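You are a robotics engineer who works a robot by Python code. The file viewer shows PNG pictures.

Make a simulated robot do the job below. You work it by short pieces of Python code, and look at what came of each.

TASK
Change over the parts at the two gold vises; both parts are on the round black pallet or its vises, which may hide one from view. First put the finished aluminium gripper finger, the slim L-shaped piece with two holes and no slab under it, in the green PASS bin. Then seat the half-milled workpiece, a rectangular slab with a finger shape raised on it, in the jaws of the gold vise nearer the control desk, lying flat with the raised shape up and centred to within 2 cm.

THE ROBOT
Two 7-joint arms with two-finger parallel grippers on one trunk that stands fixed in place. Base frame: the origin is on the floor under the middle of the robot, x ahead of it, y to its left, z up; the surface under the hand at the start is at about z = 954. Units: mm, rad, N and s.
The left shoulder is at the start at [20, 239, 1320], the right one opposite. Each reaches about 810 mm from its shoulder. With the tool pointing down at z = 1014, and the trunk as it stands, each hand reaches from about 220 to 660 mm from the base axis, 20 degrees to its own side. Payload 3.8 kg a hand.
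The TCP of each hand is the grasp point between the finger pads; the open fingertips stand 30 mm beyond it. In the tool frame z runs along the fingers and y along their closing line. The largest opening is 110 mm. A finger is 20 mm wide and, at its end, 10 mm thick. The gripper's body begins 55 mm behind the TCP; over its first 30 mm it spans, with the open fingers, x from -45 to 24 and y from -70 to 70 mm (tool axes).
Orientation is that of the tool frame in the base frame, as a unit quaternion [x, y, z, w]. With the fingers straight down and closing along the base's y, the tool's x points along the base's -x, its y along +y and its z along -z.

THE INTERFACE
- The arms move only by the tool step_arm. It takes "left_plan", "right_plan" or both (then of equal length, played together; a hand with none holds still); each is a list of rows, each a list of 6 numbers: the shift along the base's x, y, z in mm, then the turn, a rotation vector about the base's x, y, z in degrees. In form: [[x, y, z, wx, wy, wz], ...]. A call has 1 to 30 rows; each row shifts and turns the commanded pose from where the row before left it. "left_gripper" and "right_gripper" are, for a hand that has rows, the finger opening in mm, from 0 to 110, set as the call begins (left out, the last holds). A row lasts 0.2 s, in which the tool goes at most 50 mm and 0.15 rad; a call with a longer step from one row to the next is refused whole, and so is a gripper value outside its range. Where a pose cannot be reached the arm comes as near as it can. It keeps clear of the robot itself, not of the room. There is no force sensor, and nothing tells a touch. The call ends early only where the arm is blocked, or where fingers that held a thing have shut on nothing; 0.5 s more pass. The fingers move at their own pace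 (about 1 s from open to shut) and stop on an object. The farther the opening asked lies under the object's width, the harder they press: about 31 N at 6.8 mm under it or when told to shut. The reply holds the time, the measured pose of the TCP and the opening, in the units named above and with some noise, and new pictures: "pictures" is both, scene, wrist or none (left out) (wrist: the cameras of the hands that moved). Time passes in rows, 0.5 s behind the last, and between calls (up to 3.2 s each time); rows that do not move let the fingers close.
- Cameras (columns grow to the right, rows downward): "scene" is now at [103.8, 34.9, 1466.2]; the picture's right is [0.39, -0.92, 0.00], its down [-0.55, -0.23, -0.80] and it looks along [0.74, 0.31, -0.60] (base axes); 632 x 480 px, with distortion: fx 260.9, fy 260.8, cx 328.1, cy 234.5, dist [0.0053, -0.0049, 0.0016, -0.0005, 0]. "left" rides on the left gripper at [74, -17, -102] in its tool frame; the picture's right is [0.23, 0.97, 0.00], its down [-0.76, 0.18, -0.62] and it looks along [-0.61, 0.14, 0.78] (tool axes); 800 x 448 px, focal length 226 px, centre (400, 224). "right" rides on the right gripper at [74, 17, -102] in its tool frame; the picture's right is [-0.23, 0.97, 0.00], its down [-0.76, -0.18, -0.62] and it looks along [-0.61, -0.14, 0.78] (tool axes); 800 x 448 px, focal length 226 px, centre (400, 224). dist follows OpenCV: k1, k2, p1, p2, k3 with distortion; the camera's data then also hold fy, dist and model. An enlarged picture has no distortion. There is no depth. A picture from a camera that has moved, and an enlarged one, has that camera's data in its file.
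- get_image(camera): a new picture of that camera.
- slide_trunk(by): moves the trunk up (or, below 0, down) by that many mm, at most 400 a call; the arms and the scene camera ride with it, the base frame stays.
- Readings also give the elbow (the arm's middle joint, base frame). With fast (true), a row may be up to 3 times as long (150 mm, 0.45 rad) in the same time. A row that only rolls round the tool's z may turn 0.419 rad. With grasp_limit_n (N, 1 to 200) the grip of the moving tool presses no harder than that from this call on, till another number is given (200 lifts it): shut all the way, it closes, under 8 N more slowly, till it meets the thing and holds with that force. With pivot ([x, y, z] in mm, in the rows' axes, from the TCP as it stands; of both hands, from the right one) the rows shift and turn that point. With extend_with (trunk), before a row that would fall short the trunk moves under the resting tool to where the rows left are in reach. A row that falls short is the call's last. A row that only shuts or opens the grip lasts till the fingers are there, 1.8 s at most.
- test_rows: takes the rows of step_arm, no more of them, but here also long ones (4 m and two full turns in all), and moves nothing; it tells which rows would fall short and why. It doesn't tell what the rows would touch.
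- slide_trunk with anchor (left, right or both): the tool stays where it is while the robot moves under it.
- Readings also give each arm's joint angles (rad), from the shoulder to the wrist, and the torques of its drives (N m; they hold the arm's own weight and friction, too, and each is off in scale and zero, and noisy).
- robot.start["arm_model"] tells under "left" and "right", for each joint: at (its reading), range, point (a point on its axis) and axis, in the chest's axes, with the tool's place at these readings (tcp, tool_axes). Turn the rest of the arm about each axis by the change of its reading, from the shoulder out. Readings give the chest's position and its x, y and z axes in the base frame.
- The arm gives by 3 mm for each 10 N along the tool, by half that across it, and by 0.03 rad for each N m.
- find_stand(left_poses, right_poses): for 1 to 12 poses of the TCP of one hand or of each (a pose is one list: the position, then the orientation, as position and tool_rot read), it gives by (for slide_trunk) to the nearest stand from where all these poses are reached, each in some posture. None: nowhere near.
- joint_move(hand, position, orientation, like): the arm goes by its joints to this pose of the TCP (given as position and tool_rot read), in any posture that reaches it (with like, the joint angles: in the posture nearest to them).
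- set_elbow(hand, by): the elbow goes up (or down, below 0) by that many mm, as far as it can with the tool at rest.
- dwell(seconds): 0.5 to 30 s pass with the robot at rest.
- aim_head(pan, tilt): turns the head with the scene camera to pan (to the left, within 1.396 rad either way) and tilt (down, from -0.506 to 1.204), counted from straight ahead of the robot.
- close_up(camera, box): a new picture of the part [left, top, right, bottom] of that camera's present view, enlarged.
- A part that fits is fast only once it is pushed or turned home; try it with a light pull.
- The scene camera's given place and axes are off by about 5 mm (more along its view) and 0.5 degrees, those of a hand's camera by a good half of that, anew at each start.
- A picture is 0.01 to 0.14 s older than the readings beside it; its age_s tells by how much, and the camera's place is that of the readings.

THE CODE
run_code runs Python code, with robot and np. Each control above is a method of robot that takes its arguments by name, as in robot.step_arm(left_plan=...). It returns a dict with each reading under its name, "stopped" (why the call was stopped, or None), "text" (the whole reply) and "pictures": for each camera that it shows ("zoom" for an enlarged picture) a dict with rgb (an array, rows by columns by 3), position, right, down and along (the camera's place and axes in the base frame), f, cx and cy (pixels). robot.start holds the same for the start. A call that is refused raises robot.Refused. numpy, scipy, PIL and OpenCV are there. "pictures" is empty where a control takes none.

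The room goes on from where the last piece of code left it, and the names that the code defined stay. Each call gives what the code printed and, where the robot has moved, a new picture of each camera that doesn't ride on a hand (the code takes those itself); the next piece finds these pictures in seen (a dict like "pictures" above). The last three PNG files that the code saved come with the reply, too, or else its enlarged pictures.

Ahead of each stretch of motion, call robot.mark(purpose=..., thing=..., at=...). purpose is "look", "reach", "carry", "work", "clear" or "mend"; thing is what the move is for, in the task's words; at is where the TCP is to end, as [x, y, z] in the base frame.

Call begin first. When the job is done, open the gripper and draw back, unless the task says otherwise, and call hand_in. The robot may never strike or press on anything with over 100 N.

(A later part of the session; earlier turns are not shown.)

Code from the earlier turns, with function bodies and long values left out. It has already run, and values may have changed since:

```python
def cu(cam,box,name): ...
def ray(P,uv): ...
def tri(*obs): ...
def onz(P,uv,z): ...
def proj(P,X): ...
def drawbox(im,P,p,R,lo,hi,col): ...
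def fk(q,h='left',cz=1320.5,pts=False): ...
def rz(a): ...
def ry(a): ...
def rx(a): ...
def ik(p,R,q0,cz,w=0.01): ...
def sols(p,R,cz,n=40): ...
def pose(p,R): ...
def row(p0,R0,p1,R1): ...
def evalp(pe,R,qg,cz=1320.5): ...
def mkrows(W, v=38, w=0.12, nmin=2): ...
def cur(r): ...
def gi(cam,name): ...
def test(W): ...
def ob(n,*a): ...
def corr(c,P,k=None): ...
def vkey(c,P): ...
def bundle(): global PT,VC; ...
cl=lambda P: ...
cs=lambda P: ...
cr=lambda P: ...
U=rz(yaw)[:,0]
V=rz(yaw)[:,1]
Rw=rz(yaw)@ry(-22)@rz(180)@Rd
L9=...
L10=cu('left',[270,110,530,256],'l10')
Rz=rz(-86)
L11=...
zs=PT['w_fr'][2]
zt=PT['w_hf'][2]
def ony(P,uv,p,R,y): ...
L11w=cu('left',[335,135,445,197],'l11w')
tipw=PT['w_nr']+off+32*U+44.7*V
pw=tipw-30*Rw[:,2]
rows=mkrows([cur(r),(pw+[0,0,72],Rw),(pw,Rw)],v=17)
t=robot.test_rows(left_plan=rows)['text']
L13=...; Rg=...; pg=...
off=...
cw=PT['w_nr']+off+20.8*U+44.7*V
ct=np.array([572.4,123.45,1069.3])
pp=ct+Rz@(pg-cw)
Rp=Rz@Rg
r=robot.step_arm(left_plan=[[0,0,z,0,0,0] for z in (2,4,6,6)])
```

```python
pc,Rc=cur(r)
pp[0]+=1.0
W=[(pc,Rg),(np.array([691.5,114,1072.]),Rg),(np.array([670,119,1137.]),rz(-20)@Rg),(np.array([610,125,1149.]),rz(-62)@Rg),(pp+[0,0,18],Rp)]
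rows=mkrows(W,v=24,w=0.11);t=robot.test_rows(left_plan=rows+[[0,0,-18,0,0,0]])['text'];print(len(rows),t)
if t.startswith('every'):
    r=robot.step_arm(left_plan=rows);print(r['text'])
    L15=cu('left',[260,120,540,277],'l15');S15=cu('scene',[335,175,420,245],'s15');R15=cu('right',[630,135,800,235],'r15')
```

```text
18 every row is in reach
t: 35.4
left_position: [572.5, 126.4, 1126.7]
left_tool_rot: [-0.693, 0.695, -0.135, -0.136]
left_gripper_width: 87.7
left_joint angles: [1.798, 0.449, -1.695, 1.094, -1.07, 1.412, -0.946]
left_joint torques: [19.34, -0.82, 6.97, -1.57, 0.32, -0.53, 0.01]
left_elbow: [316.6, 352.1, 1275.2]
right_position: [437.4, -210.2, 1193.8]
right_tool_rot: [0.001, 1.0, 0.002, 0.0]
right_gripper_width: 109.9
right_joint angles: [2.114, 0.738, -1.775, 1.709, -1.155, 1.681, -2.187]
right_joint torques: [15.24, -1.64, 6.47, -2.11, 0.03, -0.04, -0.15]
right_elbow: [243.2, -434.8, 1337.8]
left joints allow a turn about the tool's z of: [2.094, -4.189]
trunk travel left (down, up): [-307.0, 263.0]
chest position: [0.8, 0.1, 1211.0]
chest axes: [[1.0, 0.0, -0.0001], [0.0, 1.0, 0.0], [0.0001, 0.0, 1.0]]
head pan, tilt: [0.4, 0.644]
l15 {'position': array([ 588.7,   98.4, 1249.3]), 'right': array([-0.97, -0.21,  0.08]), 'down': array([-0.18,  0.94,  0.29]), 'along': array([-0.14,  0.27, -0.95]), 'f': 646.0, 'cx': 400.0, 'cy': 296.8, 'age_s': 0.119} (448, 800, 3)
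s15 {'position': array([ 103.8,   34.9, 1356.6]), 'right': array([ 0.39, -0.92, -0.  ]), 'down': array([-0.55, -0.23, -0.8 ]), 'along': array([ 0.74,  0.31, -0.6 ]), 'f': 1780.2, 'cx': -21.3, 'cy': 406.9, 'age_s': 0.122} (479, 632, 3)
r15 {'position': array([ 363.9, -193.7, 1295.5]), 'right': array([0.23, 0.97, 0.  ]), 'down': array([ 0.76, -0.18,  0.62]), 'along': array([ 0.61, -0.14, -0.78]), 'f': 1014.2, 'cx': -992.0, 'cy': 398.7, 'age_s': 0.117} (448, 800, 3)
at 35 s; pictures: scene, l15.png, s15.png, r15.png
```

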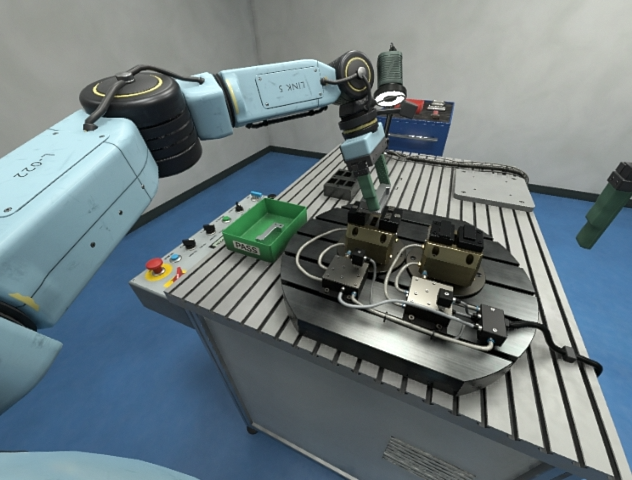

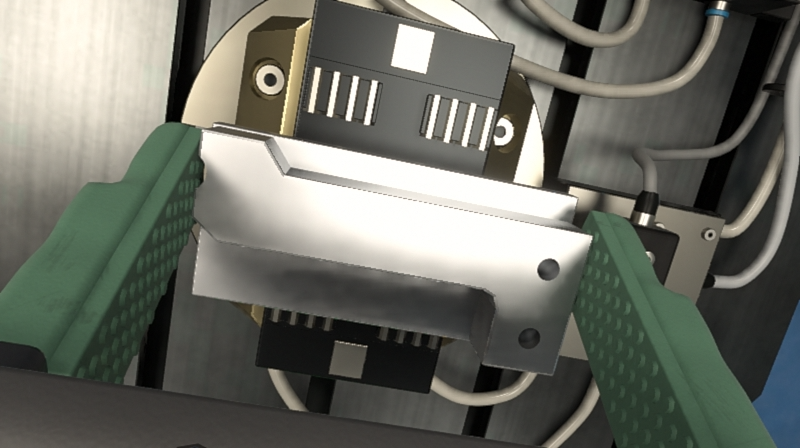

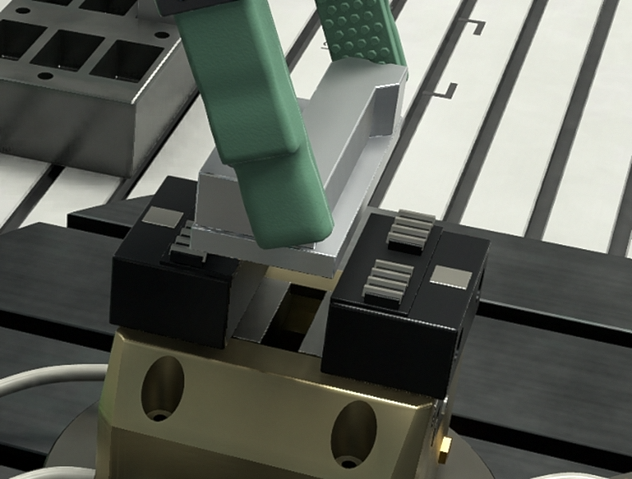

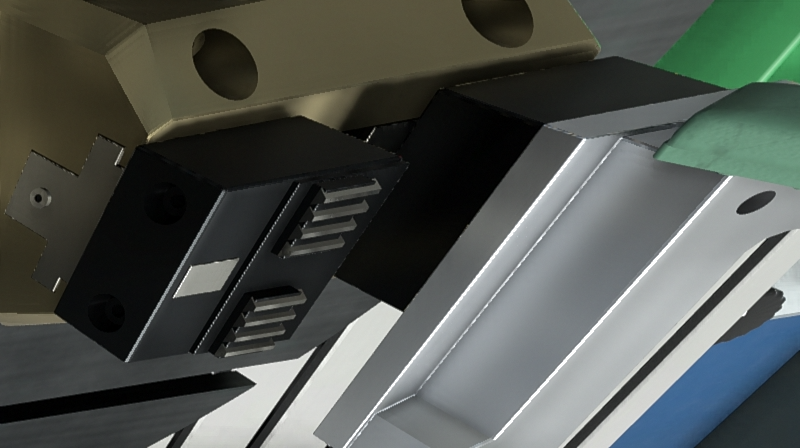

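```python
Q=cl(L15)
print('slab',[onz(Q,uv,1093.3) for uv in [(214,123),(578,197),(192,294)]])
print('ins',[onz(Q,uv,1073.8) for uv in [(312,112),(483,150),(318,66),(491,108),(274,323),(431,349)]])
print('sq',[onz(Q,uv,1068.4) for uv in [(413,48),(347,360)]])
print('slab near -y bottom',tri((cs(S15),(334,278)),(cr(R15),(543,124))),'top',tri((cs(S15),(336,259)),(cr(R15),(584,138)),(Q,(578,197))))
print('scene near edge',onz(cs(S15),(334,278),1086.4),onz(cs(S15),(190,249),1086.4))
print('far -y bottom',onz(cr(R15),(314,433),1086.4),onz(cr(R15),(543,124),1086.4))
print('jaw corner',tri((cs(S15),(330,298)),(cr(R15),(409,160))),onz(cs(S15),(330,298),1069.3))
```

```text
slab [array([ 616.6,  106.8, 1093.3]), array([ 526.5,  106.3, 1093.3]), array([ 616.6,  148.9, 1093.3])]
ins [array([ 595.7,  100.2, 1073.8]), array([ 548.7,  100.5, 1073.8]), array([ 596.1,   88.7, 1073.8]), array([ 549.2,   89.3, 1073.8]), array([ 596.4,  159.9, 1073.8]), array([ 549.8,  159.8, 1073.8])]
sq [array([ 572.5,   78.6, 1068.4]), array([ 573.2,  169.8, 1068.4])]
slab near -y bottom (array([ 527. ,  104.9, 1088.1]), [0.2, 0.2]) top (array([ 527.1,  105.6, 1094.6]), [0.5, 0.1, 0.6])
scene near edge [ 529.9  105.4 1086.4] [ 529.   147.6 1086.4]
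far -y bottom [ 618.2  108.  1086.4] [ 528.1  107.1 1086.4]
jaw corner (array([ 546. ,  108.4, 1068.7]), [0.3, 0.3]) [ 545.6  108.4 1069.3]
at 35 s; pictures: none, as the robot has not moved
```

```python
pc,Rc=cur(r)
rows=[[0.5,-1.7,-3,0,0,-0.2],[0.4,-1.2,-4.5,0,0,-0.2],[0,0,-4.5,0,0,0],[0,0,-4,0,0,0],[0,0,-2.7,0,0,0]]
robot.mark(purpose='carry',thing='half-milled workpiece into the jaws of the gold vise nearer the control desk',at=[float(x) for x in pc+np.array(rows)[:,:3].sum(0)])
r=robot.step_arm(left_plan=rows);print(r['stopped'],r['left_position'],r['left_gripper_width'],r['left_joint torques'])
L16=cu('left',[260,120,540,277],'l16');S16=cu('scene',[335,175,420,245],'s16');R16=cu('right',[630,135,800,235],'r16')
```

```text
None [572.7, 123.6, 1108.9] 87.7 [18.81, -0.86, 6.73, -1.76, 0.43, -0.33, 0.02]
l16 {'position': array([ 588.9,   94. , 1231.8]), 'right': array([-0.98, -0.2 ,  0.08]), 'down': array([-0.17,  0.94,  0.29]), 'along': array([-0.14,  0.27, -0.95]), 'f': 646.0, 'cx': 400.0, 'cy': 296.8, 'age_s': 0.12} (448, 800, 3)
s16 {'position': array([ 103.8,   35.1, 1356.6]), 'right': array([ 0.39, -0.92,  0.  ]), 'down': array([-0.55, -0.23, -0.8 ]), 'along': array([ 0.74,  0.31, -0.6 ]), 'f': 1780.2, 'cx': -21.3, 'cy': 406.9, 'age_s': 0.123} (479, 632, 3)
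r16 {'position': array([ 363.8, -193.6, 1295.6]), 'right': array([0.23, 0.97, 0.  ]), 'down': array([ 0.76, -0.18,  0.62]), 'along': array([ 0.61, -0.14, -0.78]), 'f': 1014.2, 'cx': -992.0, 'cy': 398.7, 'age_s': 0.119} (448, 800, 3)
at 37 s; pictures: scene, l16.png, s16.png, r16.png
```

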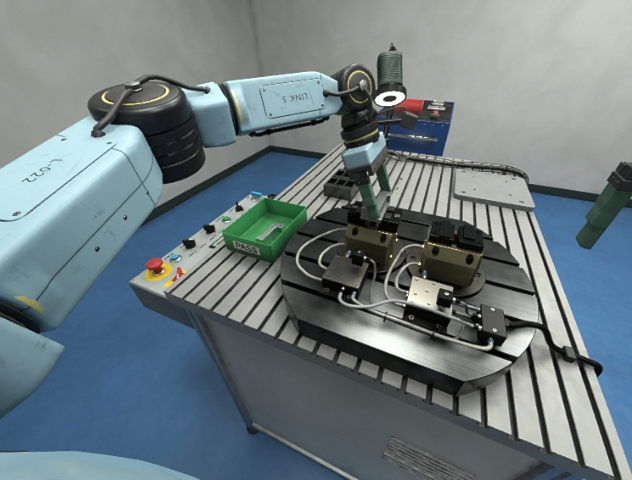

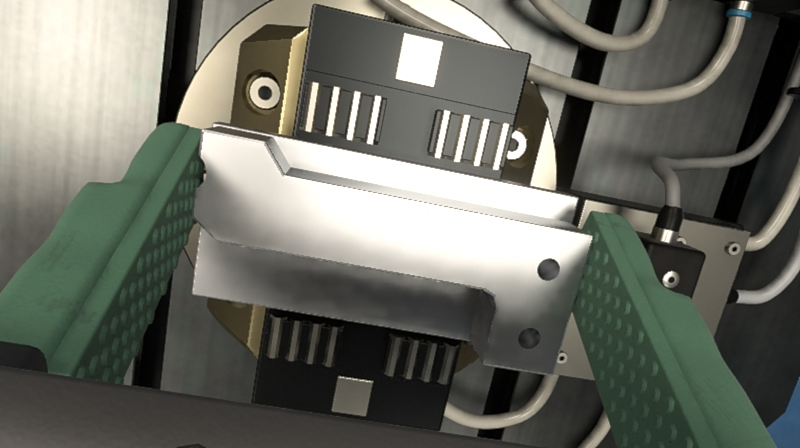

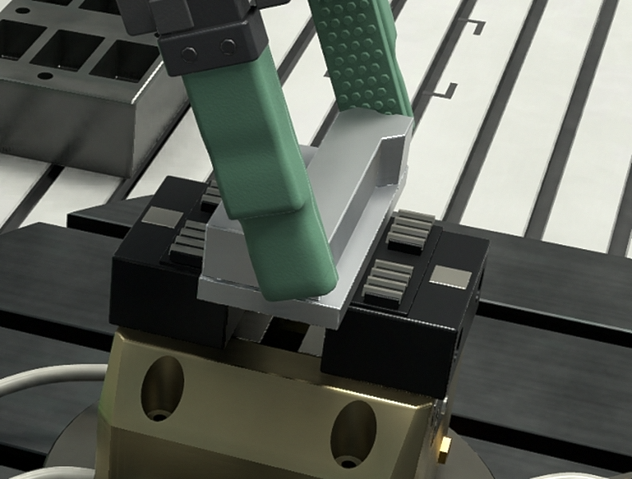

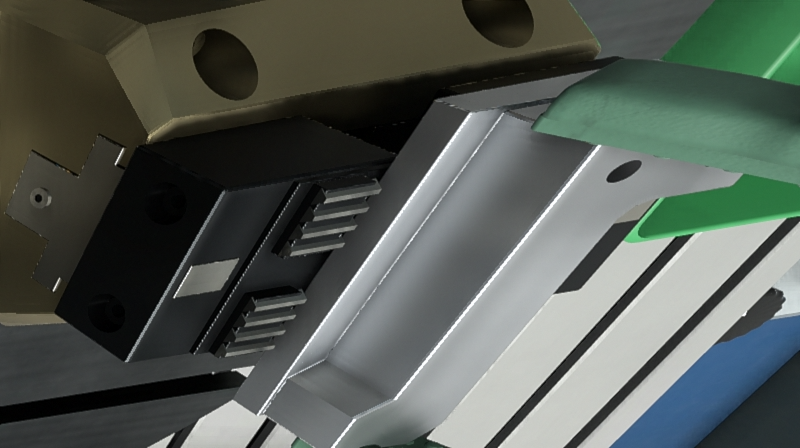

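```python
b=tri((cs(S16),(338,330)),(cr(R16),(437,99)));print(b)
if b[0][2]<1071:
    pc,Rc=cur(r)
    pend=pc+[-35,70,100]
    rows=[[0]*6]*2+mkrows([(pc,Rc),(pc+[0,10,40],Rc),(pend,Rc)],v=26)
    t=robot.test_rows(left_plan=rows)['text'];print(t)
    if t.startswith('every'):
        robot.mark(purpose='clear',thing='half-milled workpiece in the gold vise',at=[float(x) for x in pend])
        r=robot.step_arm(left_plan=rows,left_gripper=110);print(r['stopped'],r['left_position'],r['left_gripper_width'])
        L17=cu('left',[320,50,510,156],'l17');S17=cu('scene',[335,175,420,245],'s17');R17=cu('right',[630,135,800,235],'r17')
```

```text
(array([ 527.6,  102. , 1071. ]), [0.0, 0.0])
at 37 s; pictures: none, as the robot has not moved
```

```python
pc,Rc=cur(r)
robot.mark(purpose='carry',thing='half-milled workpiece into the jaws of the gold vise nearer the control desk',at=[float(x) for x in pc+[0,0,-2.5]])
r=robot.step_arm(left_plan=[[0,0.3,-2.5,0,0,0]]);print(r['stopped'],r['left_position'],r['left_gripper_width'],r['left_joint torques'])
L16=cu('left',[260,120,540,277],'l16');S16=cu('scene',[335,175,420,245],'s16');R16=cu('right',[630,135,800,235],'r16')
```

```text
None [572.6, 123.7, 1108.9] 87.7 [16.7, 0.15, 5.11, -0.84, -0.04, -0.04, 0.07]
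l16 {'position': array([ 588.8,   94.2, 1231.8]), 'right': array([-0.98, -0.2 ,  0.08]), 'down': array([-0.17,  0.94,  0.29]), 'along': array([-0.14,  0.27, -0.95]), 'f': 646.0, 'cx': 400.0, 'cy': 296.8, 'age_s': 0.104} (448, 800, 3)
s16 {'position': array([ 103.6,   34.8, 1356.7]), 'right': array([ 0.39, -0.92, -0.  ]), 'down': array([-0.55, -0.23, -0.8 ]), 'along': array([ 0.74,  0.31, -0.6 ]), 'f': 1780.2, 'cx': -21.3, 'cy': 406.9, 'age_s': 0.107} (479, 632, 3)
r16 {'position': array([ 363.7, -193.8, 1295.6]), 'right': array([0.23, 0.97, 0.  ]), 'down': array([ 0.76, -0.18,  0.62]), 'along': array([ 0.61, -0.14, -0.78]), 'f': 1014.2, 'cx': -992.0, 'cy': 398.7, 'age_s': 0.102} (448, 800, 3)
at 37 s; pictures: scene, l16.png, s16.png, r16.png
```

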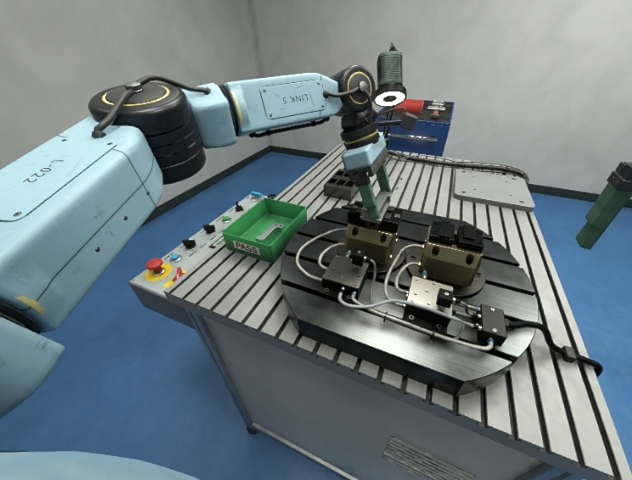

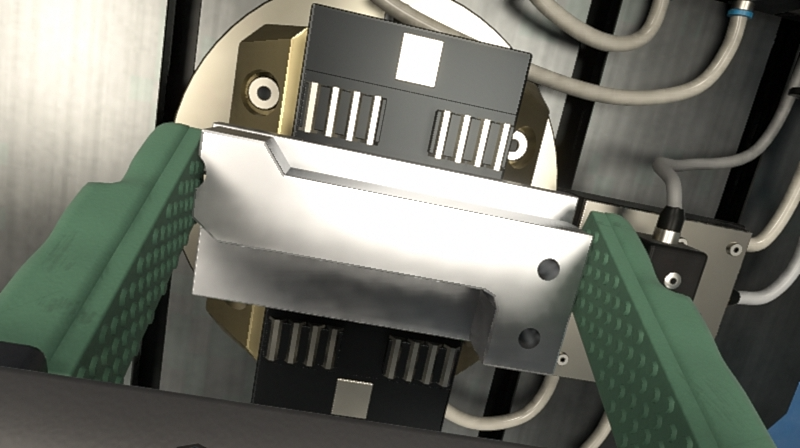

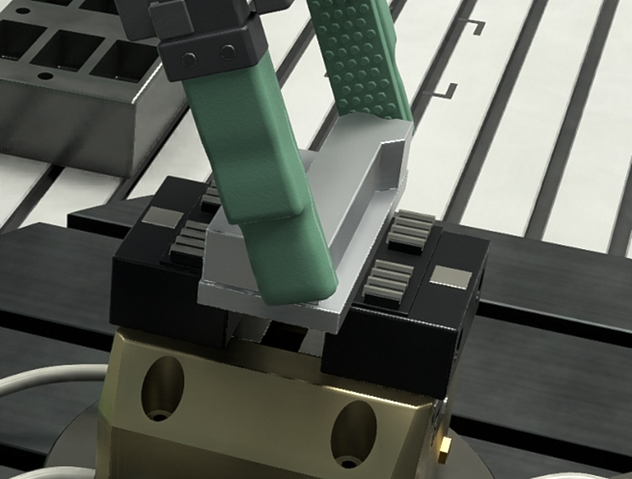

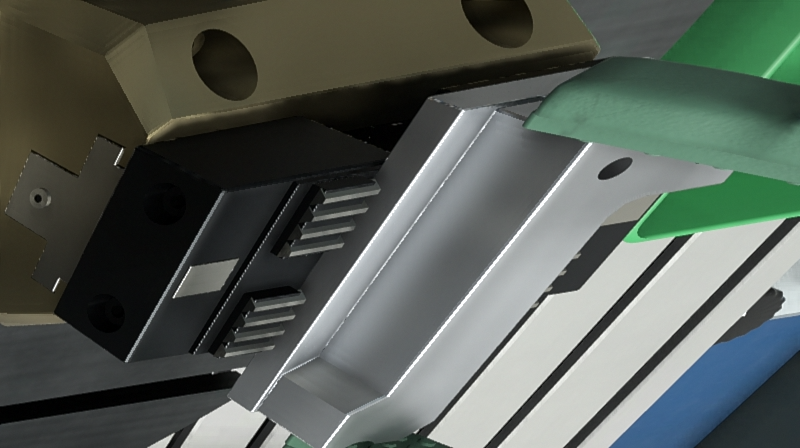

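```python
pc,Rc=cur(r)
pend=pc+[-35,70,100]
rows=[[0]*6]*3+mkrows([(pc,Rc),(pc+[0,10,45],Rc),(pend,Rc)],v=26)
t=robot.test_rows(left_plan=rows)['text'];print(t)
if t.startswith('every'):
    robot.mark(purpose='clear',thing='half-milled workpiece in the gold vise',at=[float(x) for x in pend])
    r=robot.step_arm(left_plan=rows,left_gripper=110);print(r['stopped'],r['left_position'],r['left_gripper_width'])
    L17=cu('left',[290,50,480,156],'l17');S17=cu('scene',[335,175,420,245],'s17');R17=cu('right',[630,135,800,235],'r17')
```

```text
every row is in reach
None [537.8, 194.2, 1204.7] 110.0
l17 {'position': array([ 554.3,  165.7, 1327.3]), 'right': array([-0.98, -0.2 ,  0.08]), 'down': array([-0.17,  0.94,  0.29]), 'along': array([-0.14,  0.27, -0.95]), 'f': 953.2, 'cx': 463.2, 'cy': 733.5, 'age_s': 0.107} (448, 800, 3)
s17 {'position': array([ 103.7,   34.9, 1355.3]), 'right': array([ 0.39, -0.92,  0.  ]), 'down': array([-0.55, -0.23, -0.8 ]), 'along': array([ 0.74,  0.31, -0.6 ]), 'f': 1780.2, 'cx': -21.3, 'cy': 406.9, 'age_s': 0.11} (479, 632, 3)
r17 {'position': array([ 363.8, -193.7, 1295.6]), 'right': array([0.23, 0.97, 0.  ]), 'down': array([ 0.76, -0.18,  0.62]), 'along': array([ 0.61, -0.14, -0.78]), 'f': 1014.2, 'cx': -992.0, 'cy': 398.7, 'age_s': 0.105} (448, 800, 3)
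at 40 s; pictures: scene, l17.png, s17.png, r17.png
```

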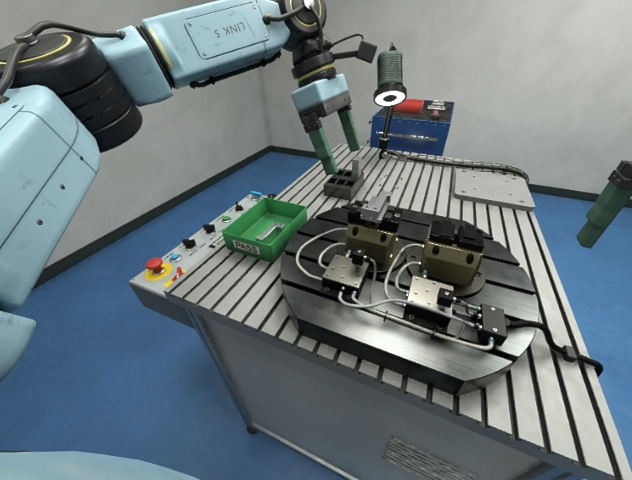

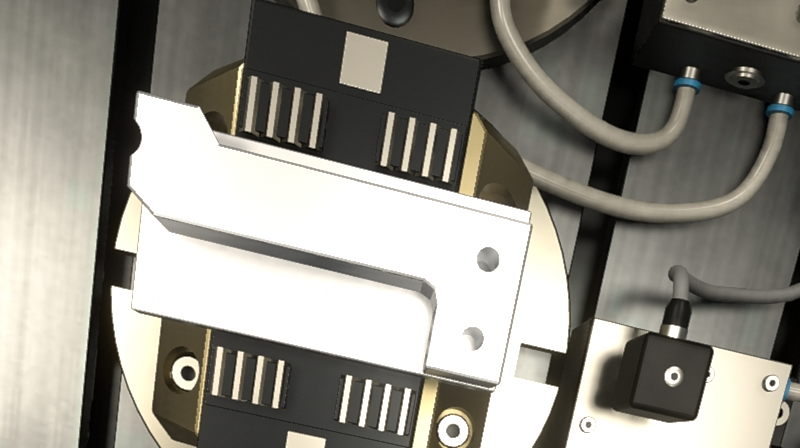

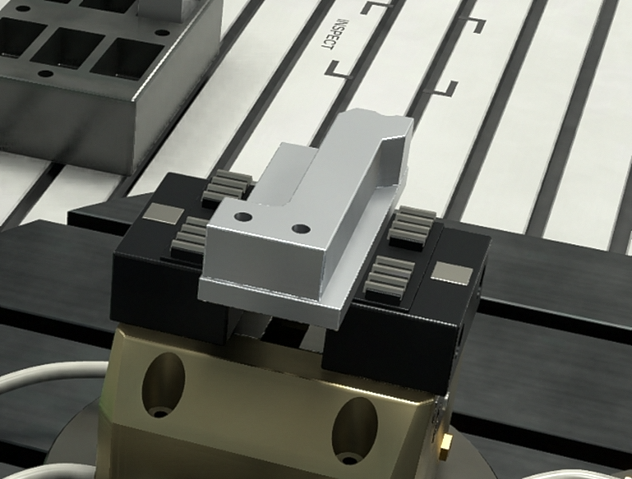

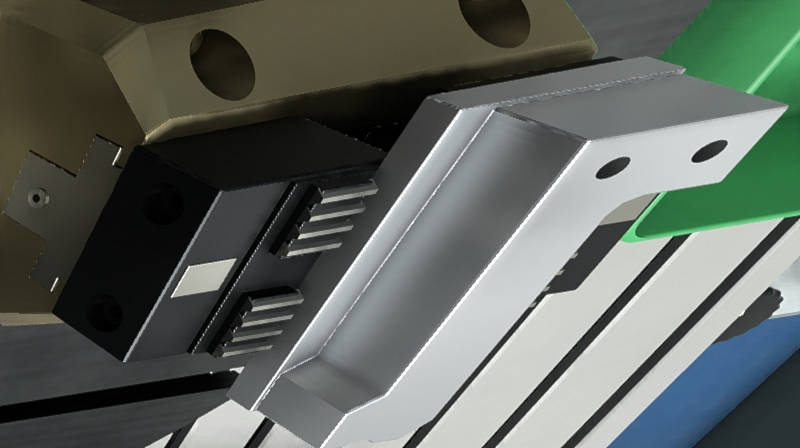

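```python
a=tri((cl(L17),(531,212)),(cs(S17),(341,312)),(cr(R17),(462,109)))[0];b=tri((cl(L17),(132,310)),(cs(S17),(281,142)))[0]
print(a,b,(a+b)/2,'vise',ct)
print('top',tri((cl(L17),(136,91)),(cs(S17),(413,118)))[0],tri((cl(L17),(499,383)),(cs(S17),(206,228)),(cr(R17),(789,105)))[0],tri((cl(L17),(531,225)),(cs(S17),(324,250)),(cr(R17),(587,140)))[0])
S18=cu('scene',[135,175,325,315],'s18')
```

```text
[ 528.   102.2 1075.8] [ 617.5  143.9 1076.5] [ 572.75  123.05 1076.15] vise [ 572.4   123.45 1069.3 ]
top [ 616.8  102.7 1094. ] [ 529.2  143.4 1093.2] [ 529.3  109.1 1093.5]
s18 {'position': array([ 103.7,   34.9, 1355.3]), 'right': array([ 0.39, -0.92,  0.  ]), 'down': array([-0.55, -0.23, -0.8 ]), 'along': array([ 0.74,  0.31, -0.6 ]), 'f': 869.2, 'cx': 642.1, 'cy': 204.8, 'age_s': 0.11} (479, 632, 3)
at 40 s; pictures: s18.png
```

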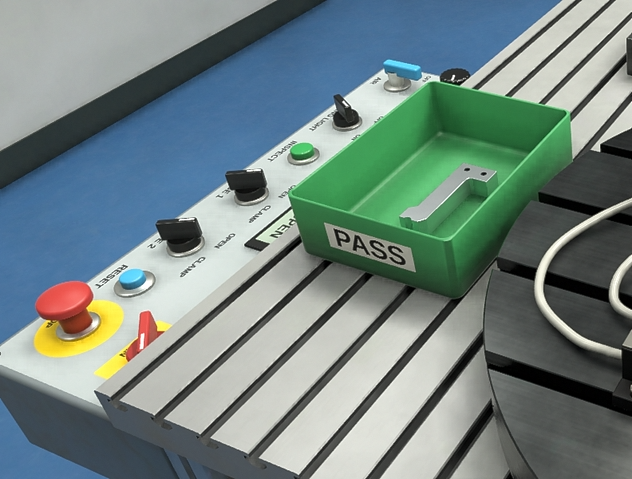

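Request:
hand_in()

```text
Handed in.
```

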